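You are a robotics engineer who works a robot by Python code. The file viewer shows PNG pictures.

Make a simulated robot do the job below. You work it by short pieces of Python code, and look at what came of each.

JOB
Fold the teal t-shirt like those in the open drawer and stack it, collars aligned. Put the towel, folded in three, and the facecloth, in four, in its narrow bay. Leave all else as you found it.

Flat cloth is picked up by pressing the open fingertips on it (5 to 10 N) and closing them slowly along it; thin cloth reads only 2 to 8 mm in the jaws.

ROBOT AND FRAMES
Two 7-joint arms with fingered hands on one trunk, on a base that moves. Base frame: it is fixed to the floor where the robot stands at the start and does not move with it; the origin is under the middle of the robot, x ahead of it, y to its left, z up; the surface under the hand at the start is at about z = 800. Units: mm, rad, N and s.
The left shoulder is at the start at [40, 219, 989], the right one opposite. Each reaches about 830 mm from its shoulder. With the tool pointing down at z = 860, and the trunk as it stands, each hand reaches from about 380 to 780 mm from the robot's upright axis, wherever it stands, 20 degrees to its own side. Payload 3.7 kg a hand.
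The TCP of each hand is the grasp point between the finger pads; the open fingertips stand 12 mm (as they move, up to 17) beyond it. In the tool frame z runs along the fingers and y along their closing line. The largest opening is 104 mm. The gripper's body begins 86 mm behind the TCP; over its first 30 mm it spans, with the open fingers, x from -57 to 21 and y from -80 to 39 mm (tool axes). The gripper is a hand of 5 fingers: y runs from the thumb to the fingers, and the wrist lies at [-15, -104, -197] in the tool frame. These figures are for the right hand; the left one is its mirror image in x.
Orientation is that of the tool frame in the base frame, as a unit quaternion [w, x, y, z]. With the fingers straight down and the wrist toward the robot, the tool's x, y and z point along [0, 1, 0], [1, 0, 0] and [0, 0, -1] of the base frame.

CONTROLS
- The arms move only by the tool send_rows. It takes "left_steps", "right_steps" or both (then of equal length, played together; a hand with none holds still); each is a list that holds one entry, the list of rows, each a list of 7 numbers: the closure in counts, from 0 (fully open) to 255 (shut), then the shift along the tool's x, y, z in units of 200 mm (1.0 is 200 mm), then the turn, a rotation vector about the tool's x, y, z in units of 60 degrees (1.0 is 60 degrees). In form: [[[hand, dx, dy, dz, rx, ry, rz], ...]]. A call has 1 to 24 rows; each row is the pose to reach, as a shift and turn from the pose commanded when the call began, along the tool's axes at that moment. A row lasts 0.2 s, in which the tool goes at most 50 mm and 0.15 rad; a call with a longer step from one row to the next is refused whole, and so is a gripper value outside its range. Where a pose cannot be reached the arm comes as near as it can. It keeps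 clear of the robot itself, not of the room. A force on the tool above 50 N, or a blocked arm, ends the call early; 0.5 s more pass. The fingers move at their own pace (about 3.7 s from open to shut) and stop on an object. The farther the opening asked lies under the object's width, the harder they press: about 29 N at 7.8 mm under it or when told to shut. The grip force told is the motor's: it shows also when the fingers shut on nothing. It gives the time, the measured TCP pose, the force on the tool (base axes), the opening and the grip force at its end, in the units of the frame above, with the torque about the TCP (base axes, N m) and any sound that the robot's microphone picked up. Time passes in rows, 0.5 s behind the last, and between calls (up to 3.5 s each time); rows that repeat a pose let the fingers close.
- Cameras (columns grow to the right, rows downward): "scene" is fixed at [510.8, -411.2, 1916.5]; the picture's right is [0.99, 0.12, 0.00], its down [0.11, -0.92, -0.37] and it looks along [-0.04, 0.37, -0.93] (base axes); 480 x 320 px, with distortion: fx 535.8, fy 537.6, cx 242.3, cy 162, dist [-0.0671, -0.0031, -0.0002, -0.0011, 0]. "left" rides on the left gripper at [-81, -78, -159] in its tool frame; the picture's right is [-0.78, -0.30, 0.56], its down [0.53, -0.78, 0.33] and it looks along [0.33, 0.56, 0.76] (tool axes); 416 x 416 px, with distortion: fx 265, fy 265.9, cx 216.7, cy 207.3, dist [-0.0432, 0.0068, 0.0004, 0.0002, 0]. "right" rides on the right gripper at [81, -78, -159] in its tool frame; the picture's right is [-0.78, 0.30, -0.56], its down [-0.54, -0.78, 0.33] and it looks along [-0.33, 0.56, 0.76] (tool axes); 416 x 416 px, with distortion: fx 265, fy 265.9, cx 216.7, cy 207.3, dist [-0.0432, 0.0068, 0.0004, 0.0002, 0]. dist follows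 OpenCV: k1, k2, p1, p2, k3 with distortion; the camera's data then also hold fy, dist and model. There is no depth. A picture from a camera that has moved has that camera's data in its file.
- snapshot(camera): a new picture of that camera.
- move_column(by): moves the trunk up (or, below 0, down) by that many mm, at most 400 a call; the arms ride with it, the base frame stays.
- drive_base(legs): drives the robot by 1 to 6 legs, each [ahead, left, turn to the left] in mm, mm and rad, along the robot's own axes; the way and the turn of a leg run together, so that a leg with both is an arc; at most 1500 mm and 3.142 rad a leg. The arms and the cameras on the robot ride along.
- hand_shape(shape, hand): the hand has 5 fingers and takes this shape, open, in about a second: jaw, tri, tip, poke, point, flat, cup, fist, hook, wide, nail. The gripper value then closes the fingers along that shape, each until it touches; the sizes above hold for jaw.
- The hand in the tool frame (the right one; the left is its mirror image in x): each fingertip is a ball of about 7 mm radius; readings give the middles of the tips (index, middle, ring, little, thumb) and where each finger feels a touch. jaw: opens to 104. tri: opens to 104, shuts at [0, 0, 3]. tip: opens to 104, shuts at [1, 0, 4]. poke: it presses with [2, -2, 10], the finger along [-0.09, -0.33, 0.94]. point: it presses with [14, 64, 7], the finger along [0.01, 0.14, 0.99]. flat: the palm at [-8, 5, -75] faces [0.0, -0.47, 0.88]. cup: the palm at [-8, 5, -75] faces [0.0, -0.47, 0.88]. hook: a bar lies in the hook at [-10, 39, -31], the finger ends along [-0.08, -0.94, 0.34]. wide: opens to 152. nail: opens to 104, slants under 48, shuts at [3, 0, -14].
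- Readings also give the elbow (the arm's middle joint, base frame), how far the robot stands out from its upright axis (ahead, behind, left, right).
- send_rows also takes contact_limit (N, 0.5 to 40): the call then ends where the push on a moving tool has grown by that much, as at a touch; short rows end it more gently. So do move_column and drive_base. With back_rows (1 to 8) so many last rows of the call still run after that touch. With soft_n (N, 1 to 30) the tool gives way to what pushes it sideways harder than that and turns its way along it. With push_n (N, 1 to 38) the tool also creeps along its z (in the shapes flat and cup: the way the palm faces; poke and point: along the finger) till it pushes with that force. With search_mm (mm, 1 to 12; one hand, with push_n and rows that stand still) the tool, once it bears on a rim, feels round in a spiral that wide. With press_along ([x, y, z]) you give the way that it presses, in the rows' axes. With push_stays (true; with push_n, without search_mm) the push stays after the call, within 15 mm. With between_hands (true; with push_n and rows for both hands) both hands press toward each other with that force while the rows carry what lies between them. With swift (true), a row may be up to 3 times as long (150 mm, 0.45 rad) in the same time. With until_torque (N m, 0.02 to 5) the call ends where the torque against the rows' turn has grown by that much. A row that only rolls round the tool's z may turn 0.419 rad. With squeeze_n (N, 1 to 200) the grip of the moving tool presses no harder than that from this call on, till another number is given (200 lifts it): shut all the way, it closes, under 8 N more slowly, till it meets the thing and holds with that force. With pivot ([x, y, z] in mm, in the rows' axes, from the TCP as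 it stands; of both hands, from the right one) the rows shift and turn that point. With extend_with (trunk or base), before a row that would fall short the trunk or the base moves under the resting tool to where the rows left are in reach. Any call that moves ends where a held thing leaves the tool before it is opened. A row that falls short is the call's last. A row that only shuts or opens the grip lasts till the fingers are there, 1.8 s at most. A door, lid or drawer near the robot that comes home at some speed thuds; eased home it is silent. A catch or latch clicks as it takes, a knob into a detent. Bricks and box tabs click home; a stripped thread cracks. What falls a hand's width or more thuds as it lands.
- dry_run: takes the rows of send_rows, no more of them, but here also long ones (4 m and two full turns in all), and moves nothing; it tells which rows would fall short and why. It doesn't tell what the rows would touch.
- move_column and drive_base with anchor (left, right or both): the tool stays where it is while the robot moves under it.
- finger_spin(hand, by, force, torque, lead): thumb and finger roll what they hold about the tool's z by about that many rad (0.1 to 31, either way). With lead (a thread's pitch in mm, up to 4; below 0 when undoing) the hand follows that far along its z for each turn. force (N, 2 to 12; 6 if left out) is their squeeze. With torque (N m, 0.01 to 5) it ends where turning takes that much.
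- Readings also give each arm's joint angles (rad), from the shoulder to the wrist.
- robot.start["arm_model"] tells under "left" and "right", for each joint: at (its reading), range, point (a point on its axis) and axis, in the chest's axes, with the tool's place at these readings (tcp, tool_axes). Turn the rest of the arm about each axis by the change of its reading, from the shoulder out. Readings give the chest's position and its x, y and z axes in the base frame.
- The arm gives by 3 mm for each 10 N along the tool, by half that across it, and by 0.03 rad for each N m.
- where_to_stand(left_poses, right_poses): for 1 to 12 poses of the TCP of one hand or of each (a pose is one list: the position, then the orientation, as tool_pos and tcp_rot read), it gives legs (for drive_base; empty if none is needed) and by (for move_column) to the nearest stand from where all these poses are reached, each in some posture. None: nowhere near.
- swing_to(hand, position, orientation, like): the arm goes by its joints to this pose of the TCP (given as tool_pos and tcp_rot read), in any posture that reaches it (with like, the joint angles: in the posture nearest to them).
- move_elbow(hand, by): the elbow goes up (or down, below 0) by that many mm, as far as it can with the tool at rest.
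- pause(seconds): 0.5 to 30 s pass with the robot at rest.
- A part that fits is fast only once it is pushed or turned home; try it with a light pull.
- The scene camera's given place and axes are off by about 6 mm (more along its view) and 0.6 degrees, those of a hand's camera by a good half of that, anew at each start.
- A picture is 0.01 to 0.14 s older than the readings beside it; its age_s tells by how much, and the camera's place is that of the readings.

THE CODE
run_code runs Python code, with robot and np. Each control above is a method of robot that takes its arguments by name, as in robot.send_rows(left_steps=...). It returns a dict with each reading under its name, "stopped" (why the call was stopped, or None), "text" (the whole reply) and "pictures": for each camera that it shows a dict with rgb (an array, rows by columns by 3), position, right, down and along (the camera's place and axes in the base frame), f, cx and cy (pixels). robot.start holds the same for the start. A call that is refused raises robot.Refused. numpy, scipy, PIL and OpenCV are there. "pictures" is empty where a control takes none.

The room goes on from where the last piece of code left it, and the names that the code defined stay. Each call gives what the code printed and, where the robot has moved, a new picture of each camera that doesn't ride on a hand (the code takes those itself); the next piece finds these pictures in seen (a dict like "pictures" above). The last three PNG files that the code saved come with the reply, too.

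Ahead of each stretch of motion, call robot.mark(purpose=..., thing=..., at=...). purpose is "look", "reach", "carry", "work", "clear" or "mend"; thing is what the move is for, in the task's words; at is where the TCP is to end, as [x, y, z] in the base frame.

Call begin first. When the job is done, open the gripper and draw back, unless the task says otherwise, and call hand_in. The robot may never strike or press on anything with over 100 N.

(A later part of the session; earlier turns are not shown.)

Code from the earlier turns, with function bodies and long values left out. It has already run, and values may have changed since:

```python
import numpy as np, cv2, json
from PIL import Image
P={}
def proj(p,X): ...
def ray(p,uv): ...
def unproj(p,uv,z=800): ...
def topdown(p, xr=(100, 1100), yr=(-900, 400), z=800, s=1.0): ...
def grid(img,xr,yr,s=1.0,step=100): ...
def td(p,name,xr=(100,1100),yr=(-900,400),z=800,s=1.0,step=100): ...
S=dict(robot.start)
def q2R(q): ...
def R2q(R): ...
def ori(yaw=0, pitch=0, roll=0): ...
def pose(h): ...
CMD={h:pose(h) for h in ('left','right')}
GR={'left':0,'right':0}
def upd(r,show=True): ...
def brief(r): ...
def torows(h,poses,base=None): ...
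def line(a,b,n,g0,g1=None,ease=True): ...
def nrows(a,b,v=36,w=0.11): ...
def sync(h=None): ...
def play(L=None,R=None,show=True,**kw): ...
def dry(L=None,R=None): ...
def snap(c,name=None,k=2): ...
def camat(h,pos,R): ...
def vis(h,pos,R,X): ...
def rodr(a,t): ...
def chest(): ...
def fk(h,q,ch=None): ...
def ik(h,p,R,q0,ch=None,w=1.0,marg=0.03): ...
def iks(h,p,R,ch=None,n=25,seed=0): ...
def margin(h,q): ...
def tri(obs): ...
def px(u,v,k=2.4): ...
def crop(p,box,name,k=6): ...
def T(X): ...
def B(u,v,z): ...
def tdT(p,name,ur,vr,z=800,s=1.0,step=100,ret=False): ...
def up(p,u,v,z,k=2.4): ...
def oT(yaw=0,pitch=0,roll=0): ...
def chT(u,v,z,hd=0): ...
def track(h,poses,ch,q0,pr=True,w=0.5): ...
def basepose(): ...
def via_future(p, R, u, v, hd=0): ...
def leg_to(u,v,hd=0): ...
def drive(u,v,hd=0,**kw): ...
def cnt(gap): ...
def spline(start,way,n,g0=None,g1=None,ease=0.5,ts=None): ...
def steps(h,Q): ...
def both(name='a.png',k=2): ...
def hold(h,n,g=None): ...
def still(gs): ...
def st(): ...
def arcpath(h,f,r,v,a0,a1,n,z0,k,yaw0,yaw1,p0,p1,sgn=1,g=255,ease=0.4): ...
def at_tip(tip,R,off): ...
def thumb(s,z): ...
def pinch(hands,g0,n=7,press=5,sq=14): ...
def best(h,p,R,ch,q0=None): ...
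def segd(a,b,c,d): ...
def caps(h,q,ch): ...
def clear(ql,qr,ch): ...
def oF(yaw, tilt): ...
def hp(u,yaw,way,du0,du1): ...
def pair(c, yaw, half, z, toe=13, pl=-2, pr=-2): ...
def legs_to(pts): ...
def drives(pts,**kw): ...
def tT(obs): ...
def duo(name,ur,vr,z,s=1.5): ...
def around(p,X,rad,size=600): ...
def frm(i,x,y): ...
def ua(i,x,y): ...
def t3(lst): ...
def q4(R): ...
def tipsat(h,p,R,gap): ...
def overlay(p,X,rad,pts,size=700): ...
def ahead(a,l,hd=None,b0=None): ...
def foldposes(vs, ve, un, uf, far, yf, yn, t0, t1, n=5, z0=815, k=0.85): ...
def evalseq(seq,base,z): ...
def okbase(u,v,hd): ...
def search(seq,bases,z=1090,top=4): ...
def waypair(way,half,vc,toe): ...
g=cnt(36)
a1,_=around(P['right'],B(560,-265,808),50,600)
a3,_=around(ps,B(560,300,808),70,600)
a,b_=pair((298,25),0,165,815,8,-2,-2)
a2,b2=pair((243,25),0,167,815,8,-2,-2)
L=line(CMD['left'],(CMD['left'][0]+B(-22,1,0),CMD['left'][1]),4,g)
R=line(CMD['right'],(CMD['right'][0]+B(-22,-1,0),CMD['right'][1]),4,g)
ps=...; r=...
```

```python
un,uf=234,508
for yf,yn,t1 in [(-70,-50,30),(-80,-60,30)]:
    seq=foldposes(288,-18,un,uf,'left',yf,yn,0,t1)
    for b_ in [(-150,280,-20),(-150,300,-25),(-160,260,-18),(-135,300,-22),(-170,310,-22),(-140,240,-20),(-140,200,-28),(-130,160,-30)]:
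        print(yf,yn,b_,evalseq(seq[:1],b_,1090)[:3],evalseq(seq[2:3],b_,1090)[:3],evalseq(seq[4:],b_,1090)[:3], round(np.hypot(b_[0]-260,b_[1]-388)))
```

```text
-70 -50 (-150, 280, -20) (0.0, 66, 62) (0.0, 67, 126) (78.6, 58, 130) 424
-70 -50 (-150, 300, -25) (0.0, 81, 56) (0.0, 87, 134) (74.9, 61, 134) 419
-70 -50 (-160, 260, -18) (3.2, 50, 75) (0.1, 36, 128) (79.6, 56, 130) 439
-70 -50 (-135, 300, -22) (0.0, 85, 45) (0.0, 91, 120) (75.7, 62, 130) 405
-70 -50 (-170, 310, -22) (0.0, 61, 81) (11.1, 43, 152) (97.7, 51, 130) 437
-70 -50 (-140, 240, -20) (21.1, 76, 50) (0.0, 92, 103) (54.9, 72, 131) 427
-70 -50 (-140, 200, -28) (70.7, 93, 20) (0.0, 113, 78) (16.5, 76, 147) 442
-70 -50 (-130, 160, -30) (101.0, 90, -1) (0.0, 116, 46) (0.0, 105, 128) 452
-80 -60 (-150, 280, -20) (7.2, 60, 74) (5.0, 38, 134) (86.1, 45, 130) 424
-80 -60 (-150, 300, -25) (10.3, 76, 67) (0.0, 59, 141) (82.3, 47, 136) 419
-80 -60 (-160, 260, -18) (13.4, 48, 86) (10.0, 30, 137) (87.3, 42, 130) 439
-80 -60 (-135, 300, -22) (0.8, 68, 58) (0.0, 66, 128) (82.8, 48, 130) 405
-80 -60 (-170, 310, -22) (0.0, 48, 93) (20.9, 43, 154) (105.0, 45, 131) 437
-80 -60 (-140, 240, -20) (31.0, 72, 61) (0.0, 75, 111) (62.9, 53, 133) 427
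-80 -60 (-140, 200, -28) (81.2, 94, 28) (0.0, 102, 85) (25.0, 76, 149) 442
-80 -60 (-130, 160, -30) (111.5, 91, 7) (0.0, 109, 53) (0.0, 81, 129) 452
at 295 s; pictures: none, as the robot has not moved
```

```python
yf,yn=-72,-52; st1=(-150,295,-23)
tL=(B(508,281,818),oT(yf,-2)); tR=(B(235,294,818),oT(yn,-2))
hovL=(tL[0]+[0,0,55],tL[1]); hovR=(tR[0]+[0,0,55],tR[1])
preL=via_future(*hovL,*st1); preR=via_future(*hovR,*st1); print(T(preL[0]),T(preR[0]))
robot.mark(purpose='reach',thing='left corners of the towel',at=[float(x) for x in tL[0]])
L=spline(CMD['left'],[(CMD['left'][0]+B(8,2,42),CMD['left'][1]),preL],13,g,ts=[0,0.2,1]); R=spline(CMD['right'],[(CMD['right'][0]+B(5,6,42),CMD['right'][1]),preR],13,g,ts=[0,0.2,1])
print(steps('left',L),steps('right',R)); r=dry(L,R)
if 'every row' in r['text']:
    r=play(L,R)
    if not r['stopped']: r=drive(*st1)
    st(); both()
    pl=tipsat('left',tL[0]-[0,0,6],tL[1],36); pr=tipsat('right',tR[0]-[0,0,6],tR[1],36)
    a,_=overlay(P['left'],tL[0],70,pl); c,_=overlay(P['right'],tR[0],70,pr)
    Image.fromarray(np.hstack([a,c])).save('b.png')
```

```text
[452.6  239.47 873.  ] [195.61 146.45 873.  ]
(np.float64(31.9), 0.089) (np.float64(41.0), 0.08)
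every row is in reach
left fingertips at the last pose, as now bent (base frame): [[486.0, 164.0, 868.0], [501.0, 174.0, 869.0], [515.0, 183.0, 872.0], [528.0, 189.0, 884.0], [463.0, 208.0, 871.0]]
right fingertips at the last pose, as now bent (base frame): [[233.0, 114.0, 867.0], [223.0, 100.0, 867.0], [214.0, 86.0, 871.0], [208.0, 73.0, 883.0], [188.0, 139.0, 870.0]]
t 298.7 stopped: None base [-159.2, 17.4, -0.12] chest [-156.0, 16.2, 1087.7]
  left [477.3, 187.5, 872.4] z [-0.02  0.03 -1.  ] y [ 0.56 -0.83 -0.04] F [-0.3, 0.2, 0.2] gap 35.2 gf 0.0 elb [170.1, 404.1, 1064.0]
  right [208.8, 123.9, 871.8] z [-0.03  0.02 -1.  ] y [ 0.82 -0.58 -0.04] F [0.7, -0.8, 0.6] gap 36.1 gf 0.0 elb [161.0, -123.1, 1100.3]
   ["left joints allow a turn about the tool's z of: [0.698, -2.443]", "right joints allow a turn about the tool's z of: [0.175, -3.84]"]
leg [-50.3  293.56  -0.4 ]
t 301.4 stopped: None base [-115.0, 306.5, -0.513] chest [-111.5, 307.2, 1087.7]
  left [539.1, 221.8, 872.1] z [-0.01  0.04 -1.  ] y [ 0.2  -0.98 -0.04] F [-0.1, 0.4, 0.3] gap 35.2 gf 0.1 elb [338.0, 539.9, 1064.0]
  right [266.9, 265.9, 871.3] z [-0.02  0.03 -1.  ] y [ 0.53 -0.85 -0.03] F [0.4, -0.3, 0.3] gap 36.1 gf 0.1 elb [127.0, 56.0, 1100.0]
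base T [-148.96  291.51    0.  ] -22.892734890211234
left T [510.53 281.4  872.1 ] F [-0.1, 0.4, 0.3] gap 35.2 gf 0.1
right T [235.08 294.4  871.3 ] F [0.4, -0.3, 0.3] gap 36.1 gf 0.1
at 301 s; pictures: scene, a.png, b.png
```

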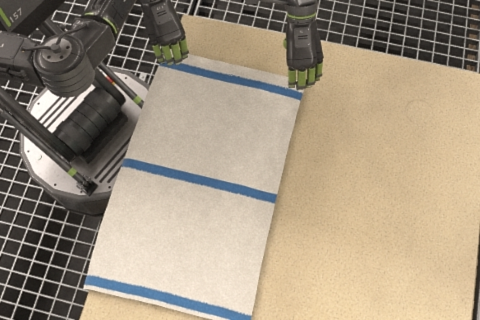

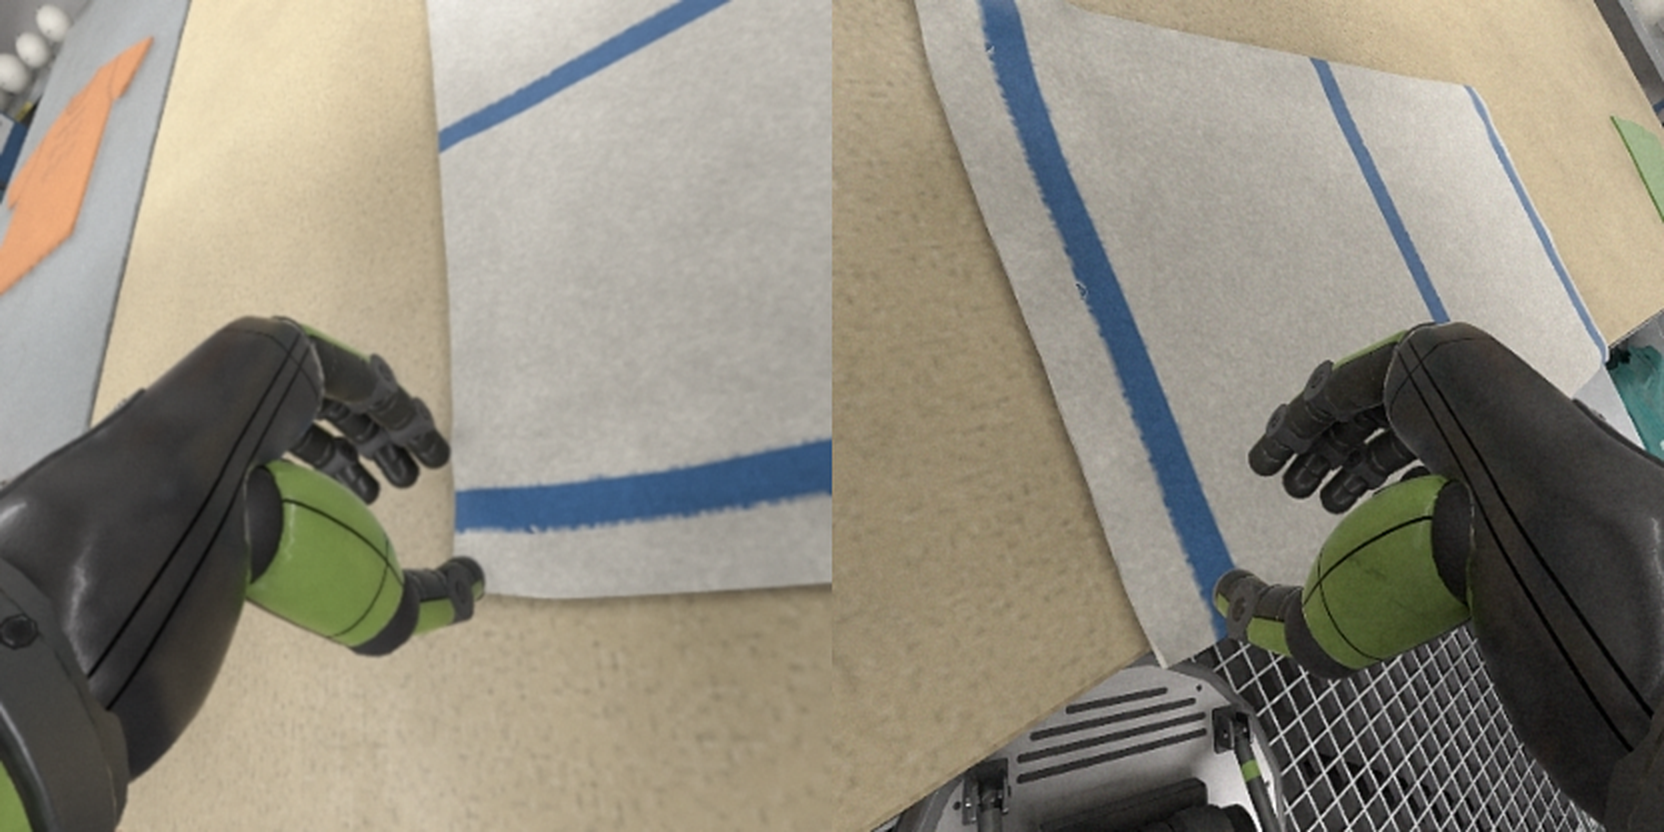

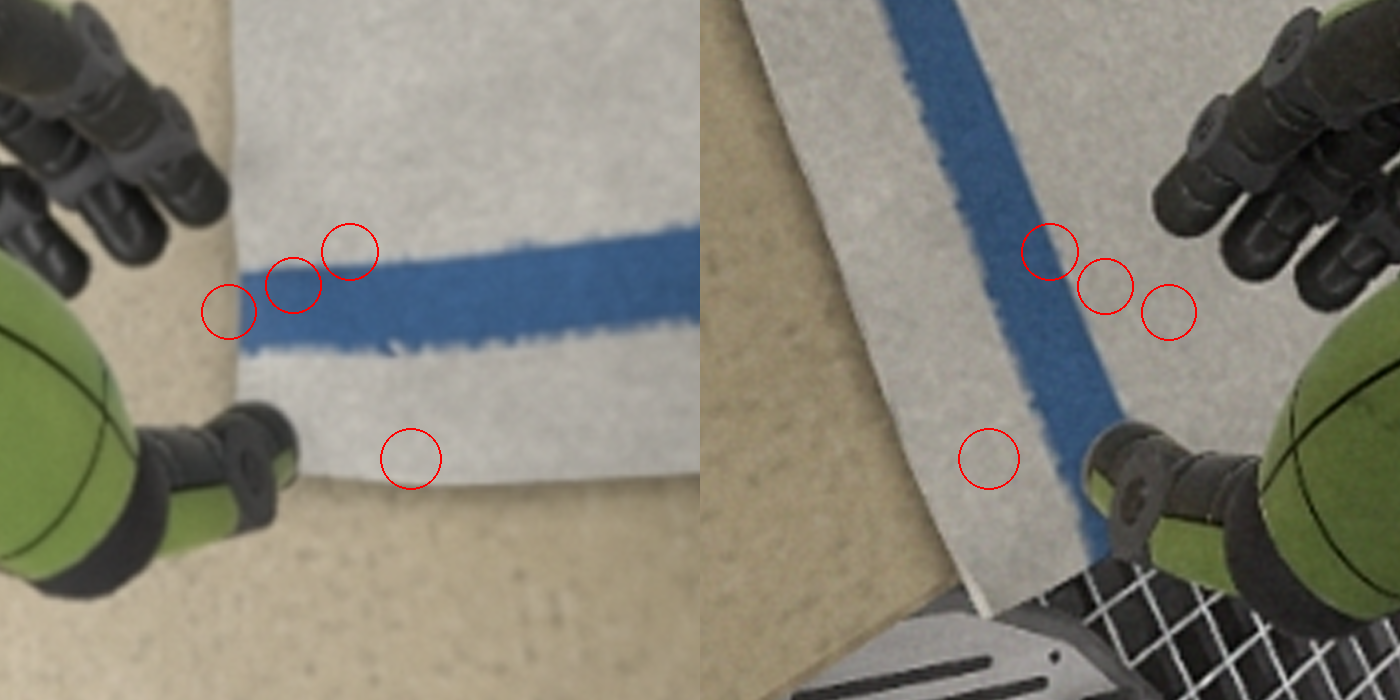

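```python
def pinch2(n=7,sq=16,press=4):
    gs=lambda g0:[g0]*press+list(np.linspace(g0,255,8)[1:])+[255]*3
    r=upd(robot.send_rows(left_steps=still(gs(GR['left'])),right_steps=still(gs(GR['right'])),push_n=n,squeeze_n=sq),False)
    for h in ('left','right'):
        sync(h); GR[h]=255; p,R_=CMD[h]; CMD[h]=(p+R_.apply([0,0,0.5*S[h+'_wrist_force'][2]]),R_); print(S[h+'_fingertips'])
    print(r['stopped']); st(); return r
def varc(u0,u1,s,e,a0,a1,n,z0,z1,k,yaw0,yaw1,p0,p1,ease=0.4):
    out=[]; c=(s+e)/2; r=(s-e)/2
    for i in range(1,n+1):
        t=i/n; t=(1-ease)*t+ease*(0.5-0.5*np.cos(np.pi*t)); a=np.radians(a0+(a1-a0)*t); w=a/np.pi
        out.append((B(u0+(u1-u0)*w,c+r*np.cos(a),z0+(z1-z0)*w+k*abs(r)*np.sin(a)),oT(yaw0+(yaw1-yaw0)*w,p0+(p1-p0)*w),255))
    return out
tL=(B(506,281,818),oT(yf,-2)); tR=(B(234,299,818),oT(yn,-2))
L=line(CMD['left'],tL,4,g); R=line(CMD['right'],tR,4,g)
fL=lambda a0,a1,n: varc(506,501,281,-23,a0,a1,n,815,824,0.85,yf,yf-6,-2,-30)
fR=lambda a0,a1,n: varc(234,227,299,-17,a0,a1,n,815,824,0.85,yn,yn-6,-2,-30)
r=dry(L+fL(0,80,10),R+fR(0,80,10))
if 'every row' in r['text']:
    r=play(L,R,show=False); st()
    if not r['stopped']:
        r=pinch2(); both()
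```

```text
every row is in reach
left fingertips at the last pose, as now bent (base frame): [[516.0, 72.0, 937.0], [532.0, 75.0, 937.0], [549.0, 77.0, 940.0], [565.0, 74.0, 952.0], [514.0, 121.0, 950.0]]
right fingertips at the last pose, as now bent (base frame): [[264.0, 123.0, 941.0], [249.0, 115.0, 941.0], [236.0, 105.0, 945.0], [225.0, 94.0, 956.0], [235.0, 163.0, 955.0]]
left T [505.57 280.74 818.2 ] F [0.1, 0.2, 0.3] gap 35.2 gf 0.0
right T [233.76 298.98 818.3 ] F [0.3, -0.5, 0.7] gap 36.1 gf 0.1
[[-6.5, 20.4, 4.1], [11.2, 20.0, 4.2], [28.0, 20.0, -0.5], [42.7, 21.7, -12.2], [0.4, -20.6, 3.0]]
[[6.4, 20.2, 3.7], [-10.4, 19.0, 4.0], [-28.2, 21.6, 0.3], [-41.9, 21.9, -11.7], [-0.1, -21.5, 2.5]]
stopped in row 6 (right hand): the held thing left the tool; the commanded pose is now the measured one
left T [506.43 281.14 814.2 ] F [-0.3, 1.7, 5.5] gap 25.5 gf 0.1
right T [233.12 300.12 815.1 ] F [-0.3, 0.8, 7.1] gap 24.1 gf 0.1
at 305 s; pictures: scene, a.png
```

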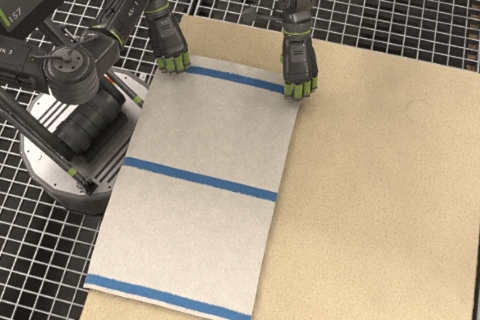

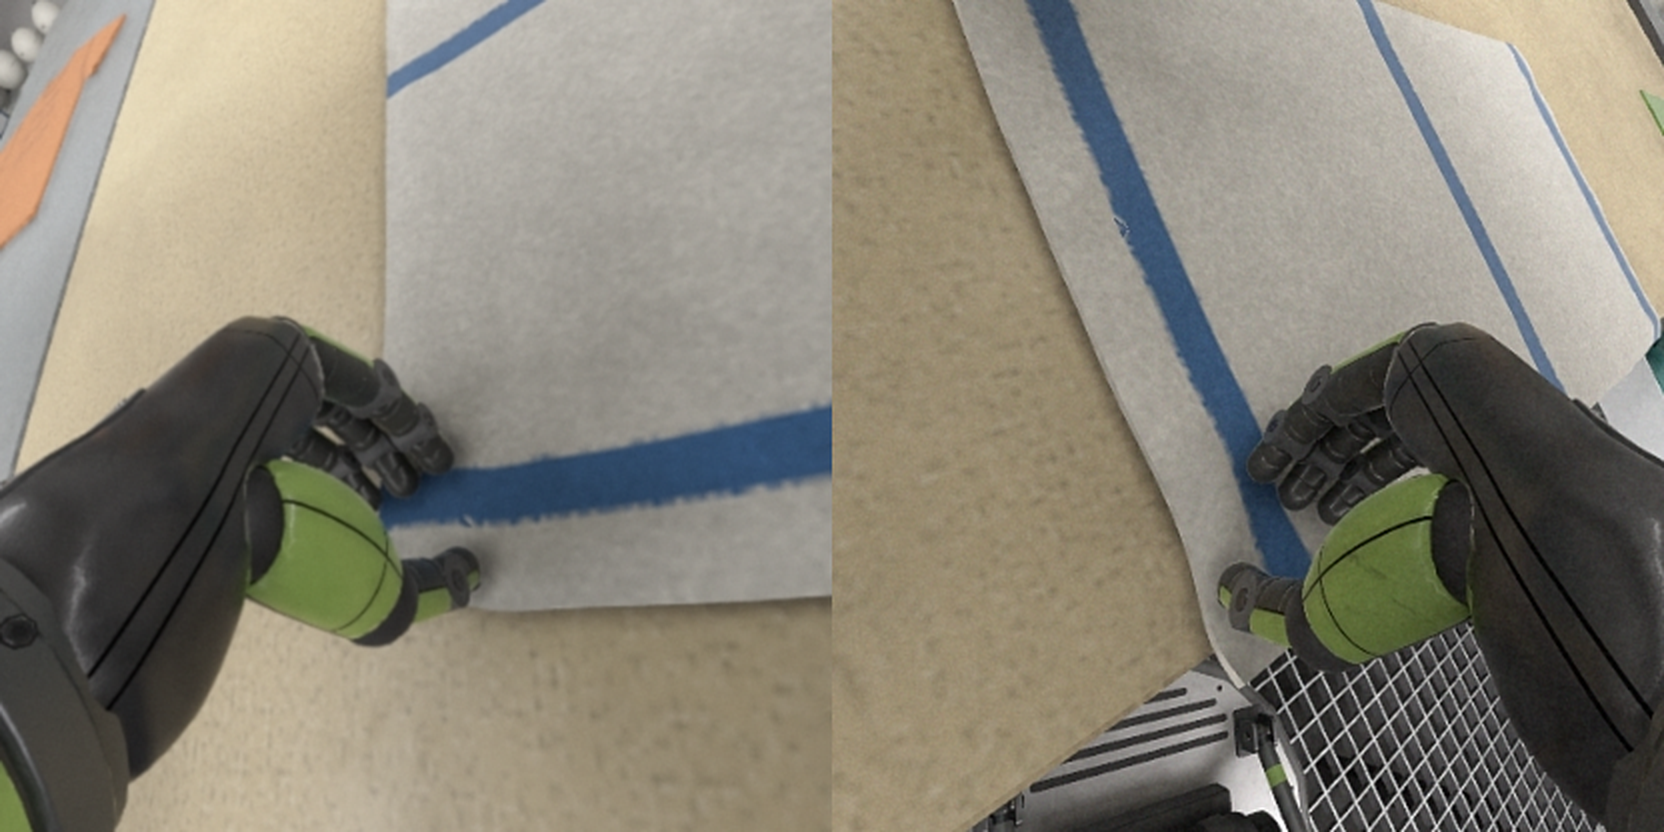

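```python
def finish_pinch(hands=('left','right'),n=7,sq=16):
    for k in range(3):
        a={h+'_steps':still(list(np.linspace(cnt(S[h+'_finger_gap'])+6,255,6))+[255]*3) for h in hands}
        r=upd(robot.send_rows(**a,push_n=n,squeeze_n=sq),False)
        print(r['stopped']); st()
        if not r['stopped'] or all(S[h+'_finger_force']>8 for h in hands): break
    for h in hands:
        sync(h); GR[h]=255; p,R_=CMD[h]; CMD[h]=(p+R_.apply([0,0,0.5*S[h+'_wrist_force'][2]]),R_); print(S[h+'_fingertips'])
    return r
r=finish_pinch(); both()
```

```text
None
left T [506.63 279.35 812.6 ] F [-0.8, -0.2, 6.8] gap 0.8 gf 15.9
right T [234.07 298.92 815.1 ] F [0.8, -0.3, 8.7] gap 25.9 gf 0.1
[[-4.4, 5.6, 3.0], [11.1, 5.2, 3.2], [27.8, 1.4, 0.2], [43.5, 3.3, -11.7], [1.2, -1.3, -0.4]]
[[6.0, 19.8, 4.8], [-11.2, 20.3, 4.4], [-28.2, 21.6, 0.3], [-41.9, 21.9, -11.7], [-0.1, -21.5, 2.5]]
at 336 s; pictures: scene, a.png
```

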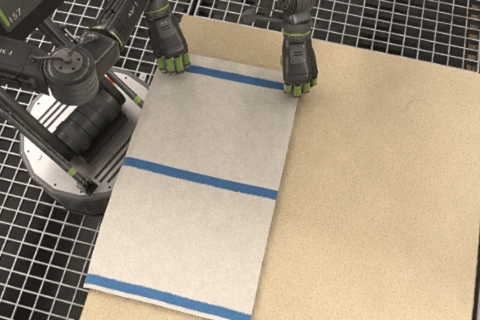

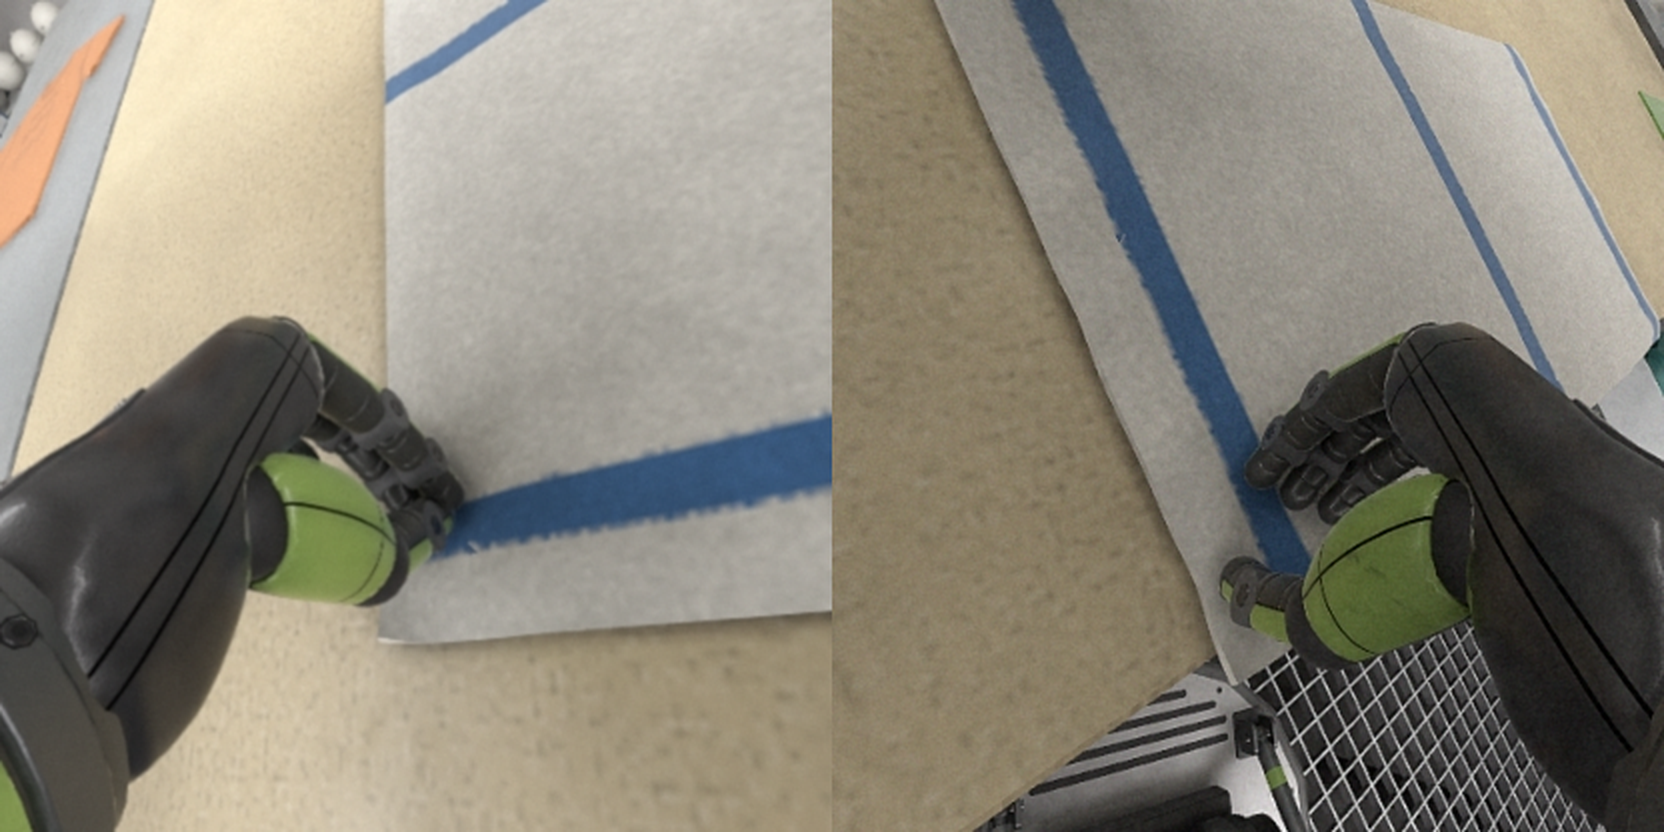

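```python
print(r['text'])
ps=snap('scene'); tdT(ps,'b.png',(100,750),(-400,450),803,s=1.5)
```

```text
clock: 335.9
left_tool_pos: [535.0, 220.2, 812.6]
left_tcp_rot: [-0.012, 0.995, 0.101, -0.001]
left_wrist_force: [-0.8, -0.2, 6.8]
left_mean force: [-0.36, -0.12, 6.96]
left_ft_torque: [-0.02, 0.05, -0.03]
left_finger_gap: 0.8
left_finger_force: 15.9
left_shape: jaw
left_fingertips: [[-4.4, 5.6, 3.0], [11.1, 5.2, 3.2], [27.8, 1.4, 0.2], [43.5, 3.3, -11.7], [1.2, -1.3, -0.4]]
left_joint angles: [1.33, 0.763, -1.393, 1.176, 1.719, -0.965, -0.559]
left_elbow: [335.1, 539.2, 1033.9]
right_tool_pos: [266.4, 270.5, 815.1]
right_tcp_rot: [-0.015, 0.962, 0.271, -0.004]
right_wrist_force: [0.8, -0.3, 8.7]
right_mean force: [0.5, -0.65, 6.97]
right_ft_torque: [-0.03, 0.02, 0.01]
right_finger_gap: 25.9
right_finger_force: 0.1
right_shape: jaw
right_fingertips: [[6.0, 19.8, 4.8], [-11.2, 20.3, 4.4], [-28.2, 21.6, 0.3], [-41.9, 21.9, -11.7], [-0.1, -21.5, 2.5]]
right_joint angles: [1.463, -0.349, -1.724, 1.532, 1.047, -1.901, 2.356]
right_elbow: [125.8, 64.1, 1054.1]
left joints allow a turn about the tool's z of: [0.698, -2.443]
right joints allow a turn about the tool's z of: [0.175, -1.92]
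trunk travel left (down, up): [-325.0, 146.0]
robot x, y, heading: [-114.9, 306.6, -0.515]
stands out: [670.0, 390.0, 490.0, 290.0]
chest position: [-113.3, 307.0, 1087.8]
chest axes: [[0.8707, -0.4918, -0.0007], [0.4918, 0.8707, -0.0017], [0.0014, 0.0011, 1.0]]
at 336 s; pictures: b.png
```

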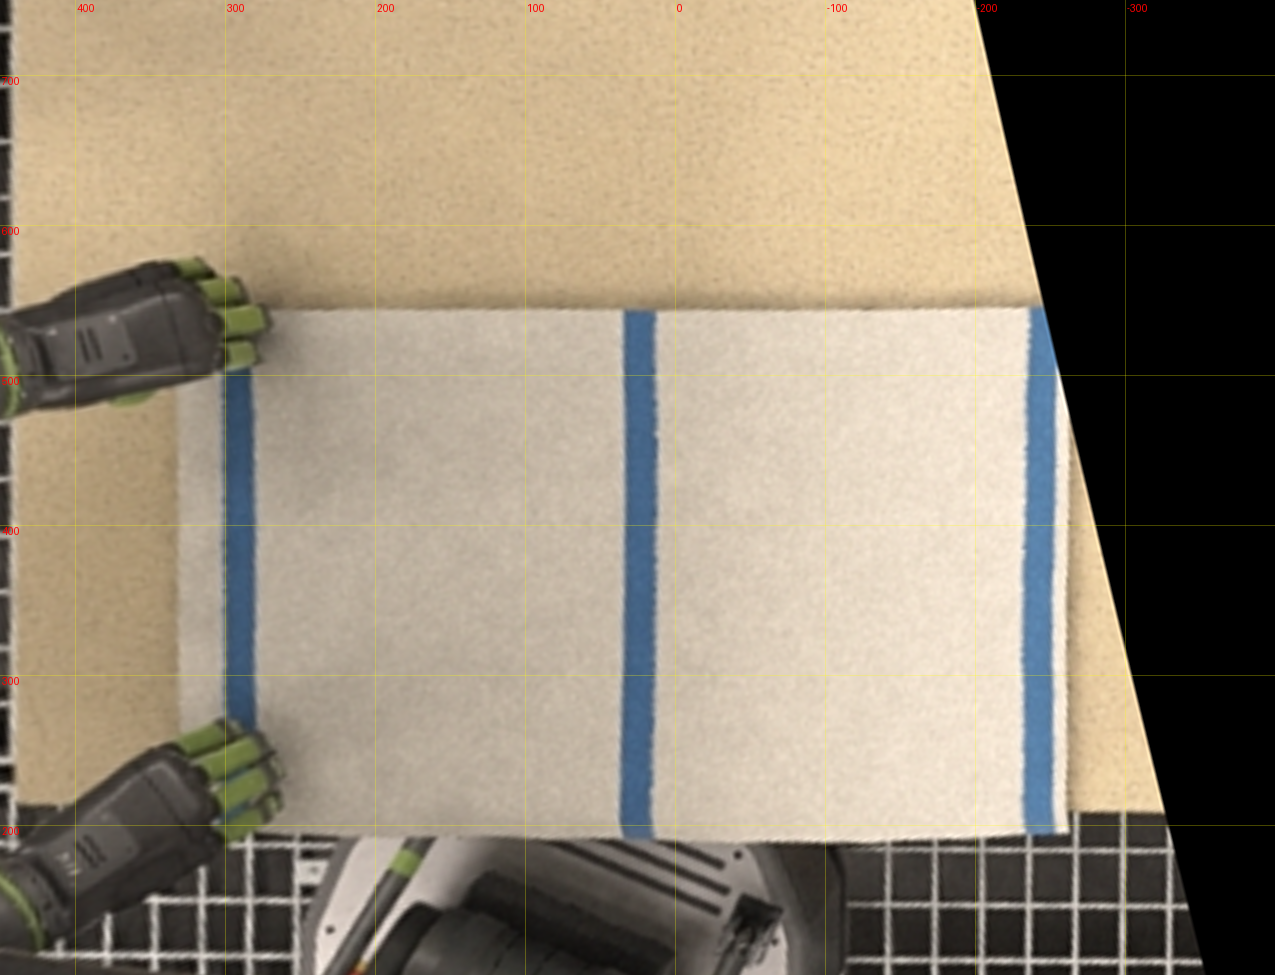

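```python
tL=(B(503,288,818),oT(yf,2.5)); tR=(B(235,295,818),oT(yn,2.5))
pl=tipsat('left',tL[0]-[0,0,10],tL[1],48); pr=tipsat('right',tR[0]-[0,0,10],tR[1],48)
a,_=overlay(P['left'],tL[0],70,pl); c,_=overlay(P['right'],tR[0],70,pr)
Image.fromarray(np.hstack([a,c])).save('b.png')
print(up(P['left'],380,640,805,2),up(P['left'],600,630,805,2),up(P['right'],1200-832,580,805,2),up(P['right'],1212-832,660,801,2))
```

```text
[541.02 320.54 805.  ] [457.36 322.43 805.  ] [223.14 326.34 805.  ] [196.94 332.54 801.  ]
at 336 s; pictures: b.png
```

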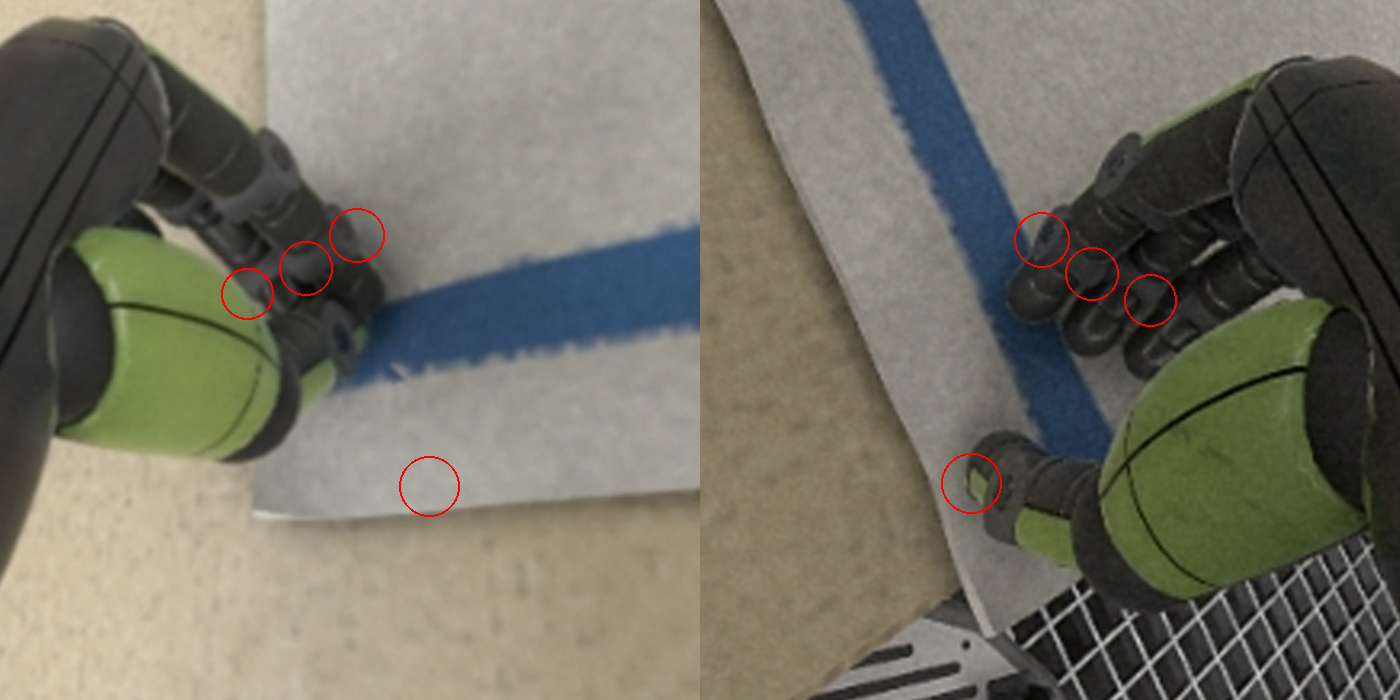

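```python
robot.mark(purpose='mend',thing='towel: pinch its left corners anew after a missed pinch',at=[float(x) for x in B(503,284,815)])
tL=(B(503,284,819),oT(yf,2.5)); tR=(B(235,294,819),oT(yn,2.5)); g48=cnt(48)
sync()
def regrip(h,t,g):
    p,R_=CMD[h]; g0=cnt(S[h+'_finger_gap']); upz=(p+t[0])/2; upz[2]=832
    return line((p,R_),(upz,t[1]),2,g0)+[(upz,t[1],g)]+line((upz,t[1]),t,2,g)
L=regrip('left',tL,g48); R=regrip('right',tR,g48)
r=play(L[:3],R[:3],show=False); print(r['stopped']); st(); print(S['left_fingertips'],S['right_fingertips'])
if abs(S['left_finger_gap']-48)<5 and abs(S['right_finger_gap']-48)<5:
    r=play(L[3:],R[3:],show=False); st(); print(S['left_fingertips'],S['right_fingertips'])
both()
```

```text
None
left T [504.28 281.5  827.2 ] F [0.2, 0.1, 0.3] gap 45.8 gf 0.0
right T [234.54 296.56 829.3 ] F [0.4, -0.6, 0.9] gap 48.3 gf 0.1
[[-5.7, 30.5, 4.9], [11.3, 30.1, 3.8], [27.0, 31.6, -0.6], [42.9, 33.3, -12.2], [-0.4, -32.4, 3.4]] [[6.0, 31.2, 3.8], [-11.0, 31.6, 3.0], [-28.1, 31.8, 0.5], [-42.9, 34.2, -11.7], [-0.9, -31.5, 2.6]]
left T [503.13 283.58 819.2 ] F [0.0, 0.1, 0.3] gap 45.8 gf 0.0
right T [235.37 293.63 819.4 ] F [0.3, -0.8, 0.7] gap 48.3 gf 0.0
[[-5.7, 30.5, 4.9], [11.3, 30.1, 3.8], [27.0, 31.6, -0.6], [42.9, 33.3, -12.2], [-0.4, -32.4, 3.4]] [[6.0, 31.2, 3.8], [-11.0, 31.6, 3.0], [-28.1, 31.8, 0.5], [-42.9, 34.2, -11.7], [-0.9, -31.5, 2.6]]
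at 339 s; pictures: scene, a.png
```

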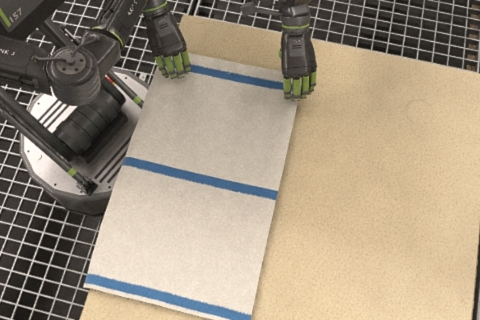

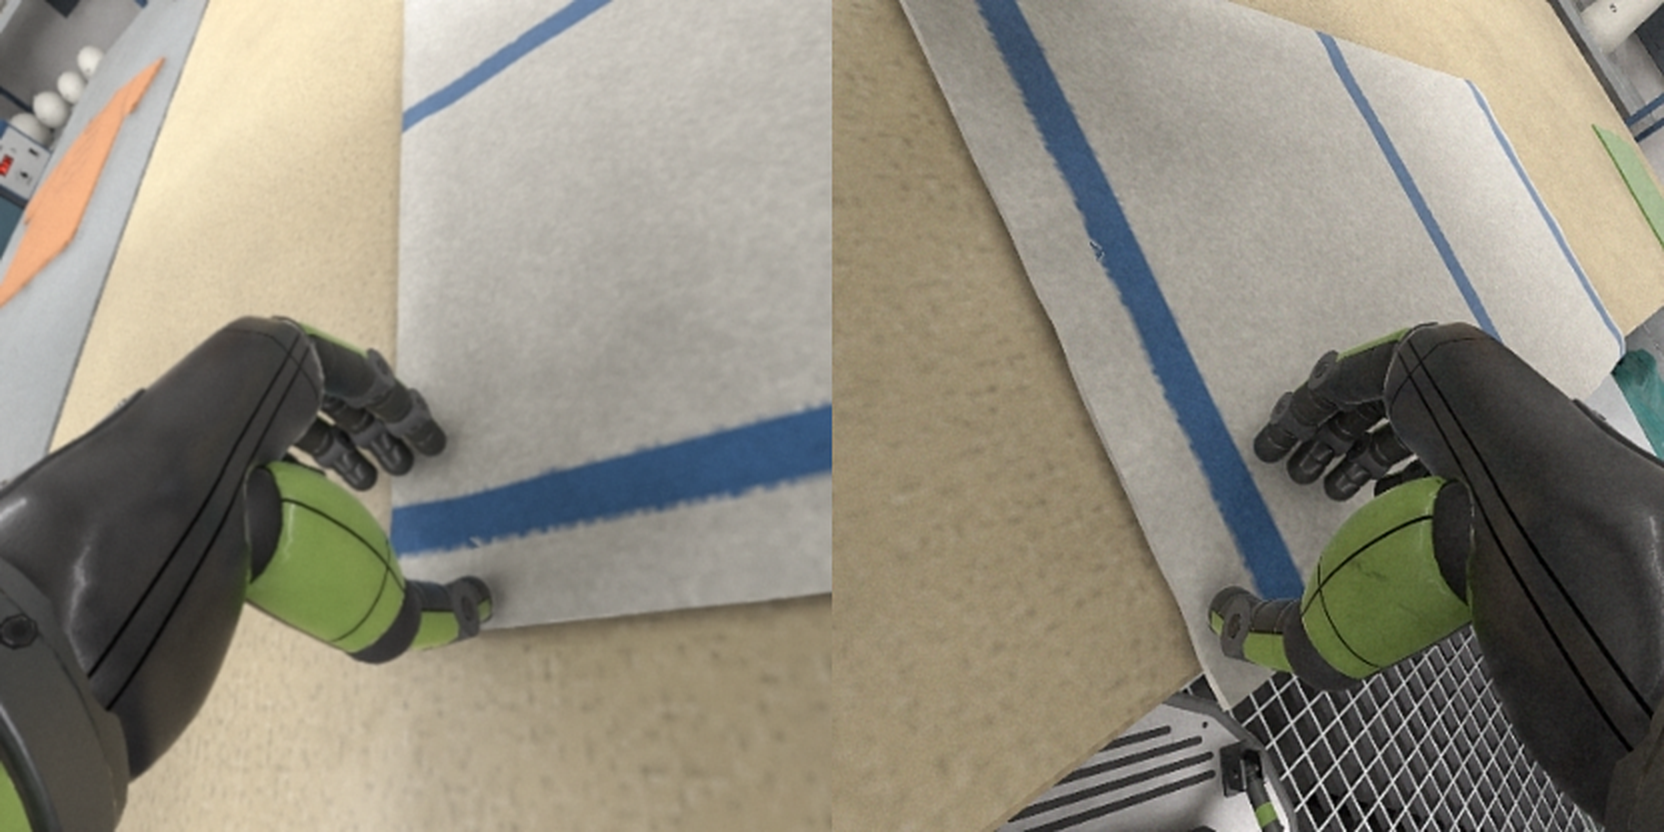

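```python
r=pinch(('left','right'),g48,n=8,press=5,sq=16); both()
```

```text
stopped None
left T [503.67 282.43 811.5 ] F [-1.3, -0.1, 7.9] gap 10.3 gf 15.9
right T [235.19 293.51 813.2 ] F [0.7, -0.3, 8.3] gap 11.2 gf 16.4
[[-5.6, 12.4, 2.8], [11.3, 11.6, 3.3], [27.1, 8.5, 0.4], [42.9, 9.6, -11.4], [-1.8, -5.0, 0.8]]
[[6.0, 12.7, 3.0], [-10.9, 12.4, 1.9], [-26.8, 9.4, 0.5], [-44.0, 11.3, -12.7], [0.8, -3.1, -0.9]]
at 345 s; pictures: scene, a.png
```

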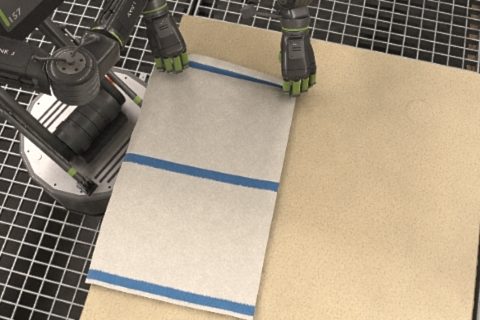

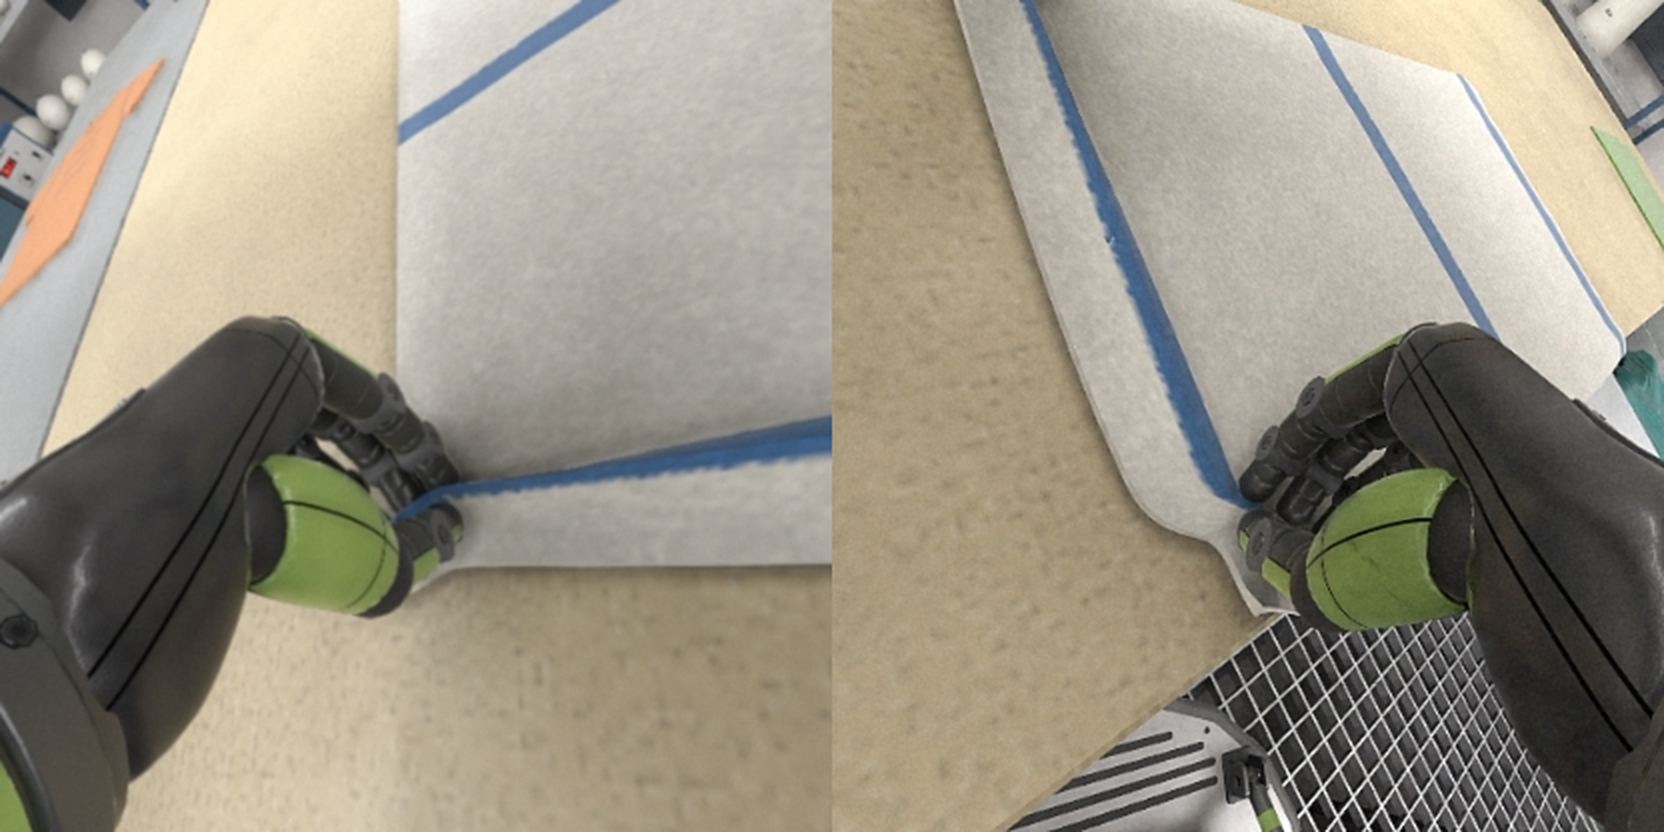

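```python
ps=snap('scene'); tdT(ps,'b.png',(100,750),(-400,450),803,s=1.5)
```

```text
at 345 s; pictures: b.png
```

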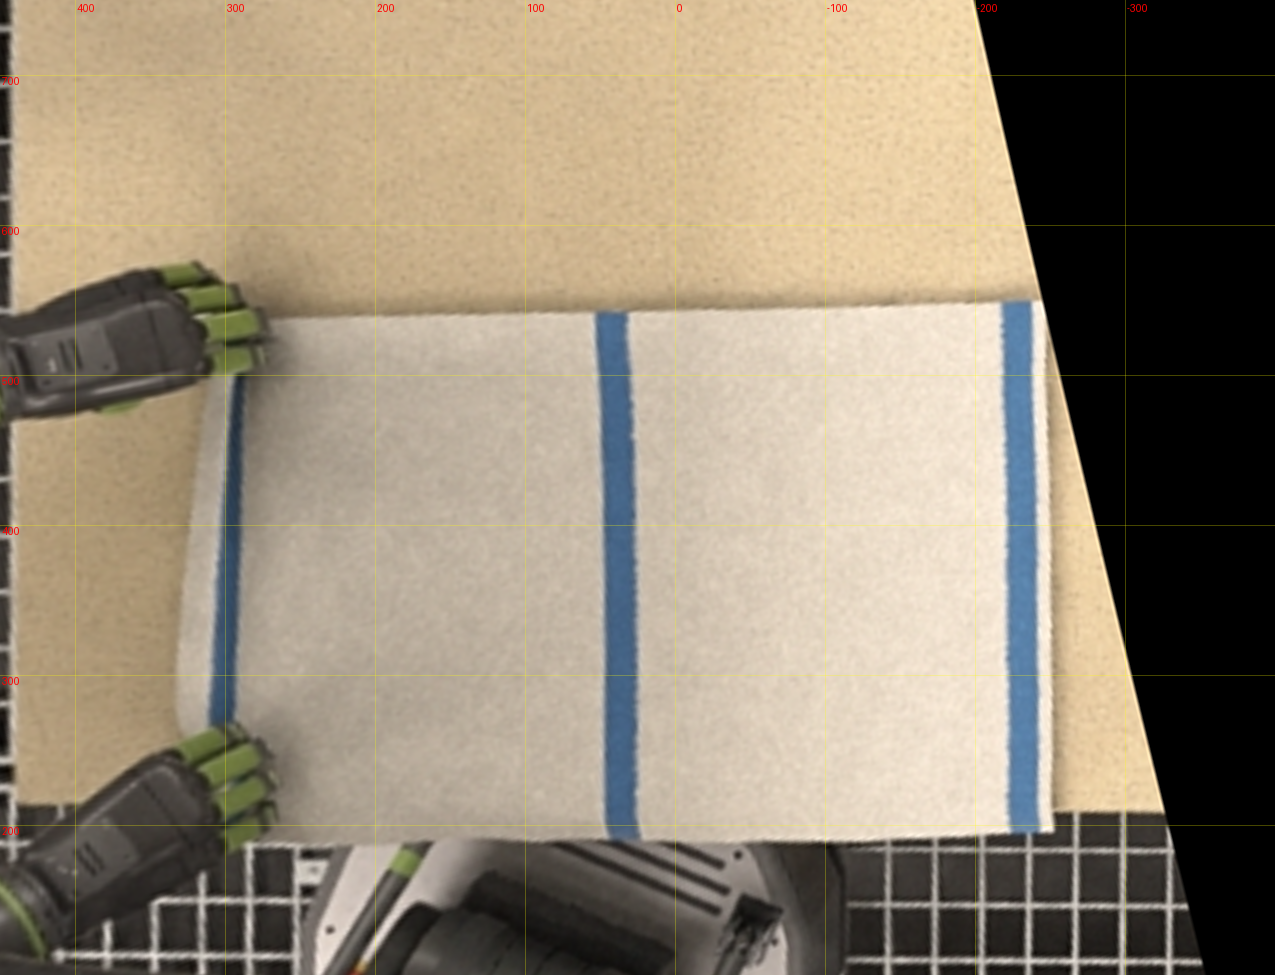

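```python
fL=lambda a0,a1,n,**k: varc(503,502,283,15,a0,a1,n,815,825,0.9,yf,yf-6,2,-30,**k)
fR=lambda a0,a1,n,**k: varc(235,232,294,-1,a0,a1,n,816,825,0.85,yn,yn-8,2,-30,**k)
robot.mark(purpose='work',thing='towel: fold the left third over',at=[float(x) for x in B(502,15,825)])
L=fL(0,85,9); R=fR(0,85,9); r=dry(L,R)
if 'every row' in r['text']:
    r=play(L,R); st()
    if not r['stopped']:
        r=drive(-140,165,-33,anchor='both'); st()
        L=fL(85,180,10); R=fR(85,180,10); r=dry(L,R)
    ps=snap('scene'); tdT(ps,'b.png',(100,750),(-400,450),803,s=1.5); both()
```

```text
every row is in reach
left fingertips at the last pose, as now bent (base frame): [[513.0, 92.0, 933.0], [530.0, 94.0, 933.0], [546.0, 100.0, 937.0], [562.0, 98.0, 948.0], [516.0, 108.0, 939.0]]
right fingertips at the last pose, as now bent (base frame): [[261.0, 123.0, 939.0], [245.0, 116.0, 940.0], [230.0, 110.0, 943.0], [218.0, 99.0, 954.0], [249.0, 134.0, 946.0]]
t 347.6 stopped: None base [-115.0, 306.6, -0.515] chest [-112.0, 305.3, 1087.7]
  left [517.5, 102.7, 938.7] z [-0.03  0.23 -0.97] y [ 0.15 -0.96 -0.23] F [-0.4, 0.4, 0.2] gap 9.8 gf 16.5 elb [329.0, 379.1, 1112.1]
  right [250.2, 131.6, 945.4] z [-0.11  0.21 -0.97] y [ 0.45 -0.86 -0.23] F [1.2, -0.7, 0.5] gap 10.0 gf 15.6 elb [60.9, -78.1, 1182.0]
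   ["left joints allow a turn about the tool's z of: [0.175, -1.92]", "right joints allow a turn about the tool's z of: [1.571, -4.538]"]
left T [502.55 160.62 938.7 ] F [-0.4, 0.4, 0.2] gap 9.8 gf 16.5
right T [233.69 159.08 945.4 ] F [1.2, -0.7, 0.5] gap 10.0 gf 15.6
leg [  67.45 -107.71   -0.17]
t 351.1 stopped: None base [-120.6, 183.4, -0.687] chest [-118.7, 180.5, 1088.3]
  left [515.9, 104.0, 938.0] z [-0.04  0.23 -0.97] y [ 0.15 -0.96 -0.23] F [0.0, -0.2, 0.2] gap 9.8 gf 16.0 elb [355.9, 399.0, 1098.8]
  right [249.2, 132.1, 944.7] z [-0.11  0.2  -0.97] y [ 0.45 -0.86 -0.23] F [0.6, -1.0, 0.5] gap 10.0 gf 16.5 elb [66.1, -83.0, 1179.0]
base T [-140.59  168.57    0.  ] -32.86220052548756
left T [500.81 161.73 938.  ] F [0.0, -0.2, 0.2] gap 9.8 gf 16.0
right T [232.64 159.46 944.7 ] F [0.6, -1.0, 0.5] gap 10.0 gf 16.5
every row is in reach
left fingertips at the last pose, as now bent (base frame): [[495.0, -51.0, 817.0], [512.0, -49.0, 817.0], [528.0, -46.0, 822.0], [545.0, -52.0, 831.0], [499.0, -37.0, 827.0]]
right fingertips at the last pose, as now bent (base frame): [[239.0, -34.0, 816.0], [224.0, -39.0, 818.0], [208.0, -46.0, 821.0], [196.0, -58.0, 831.0], [229.0, -24.0, 827.0]]
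at 351 s; pictures: scene, b.png, a.png
```

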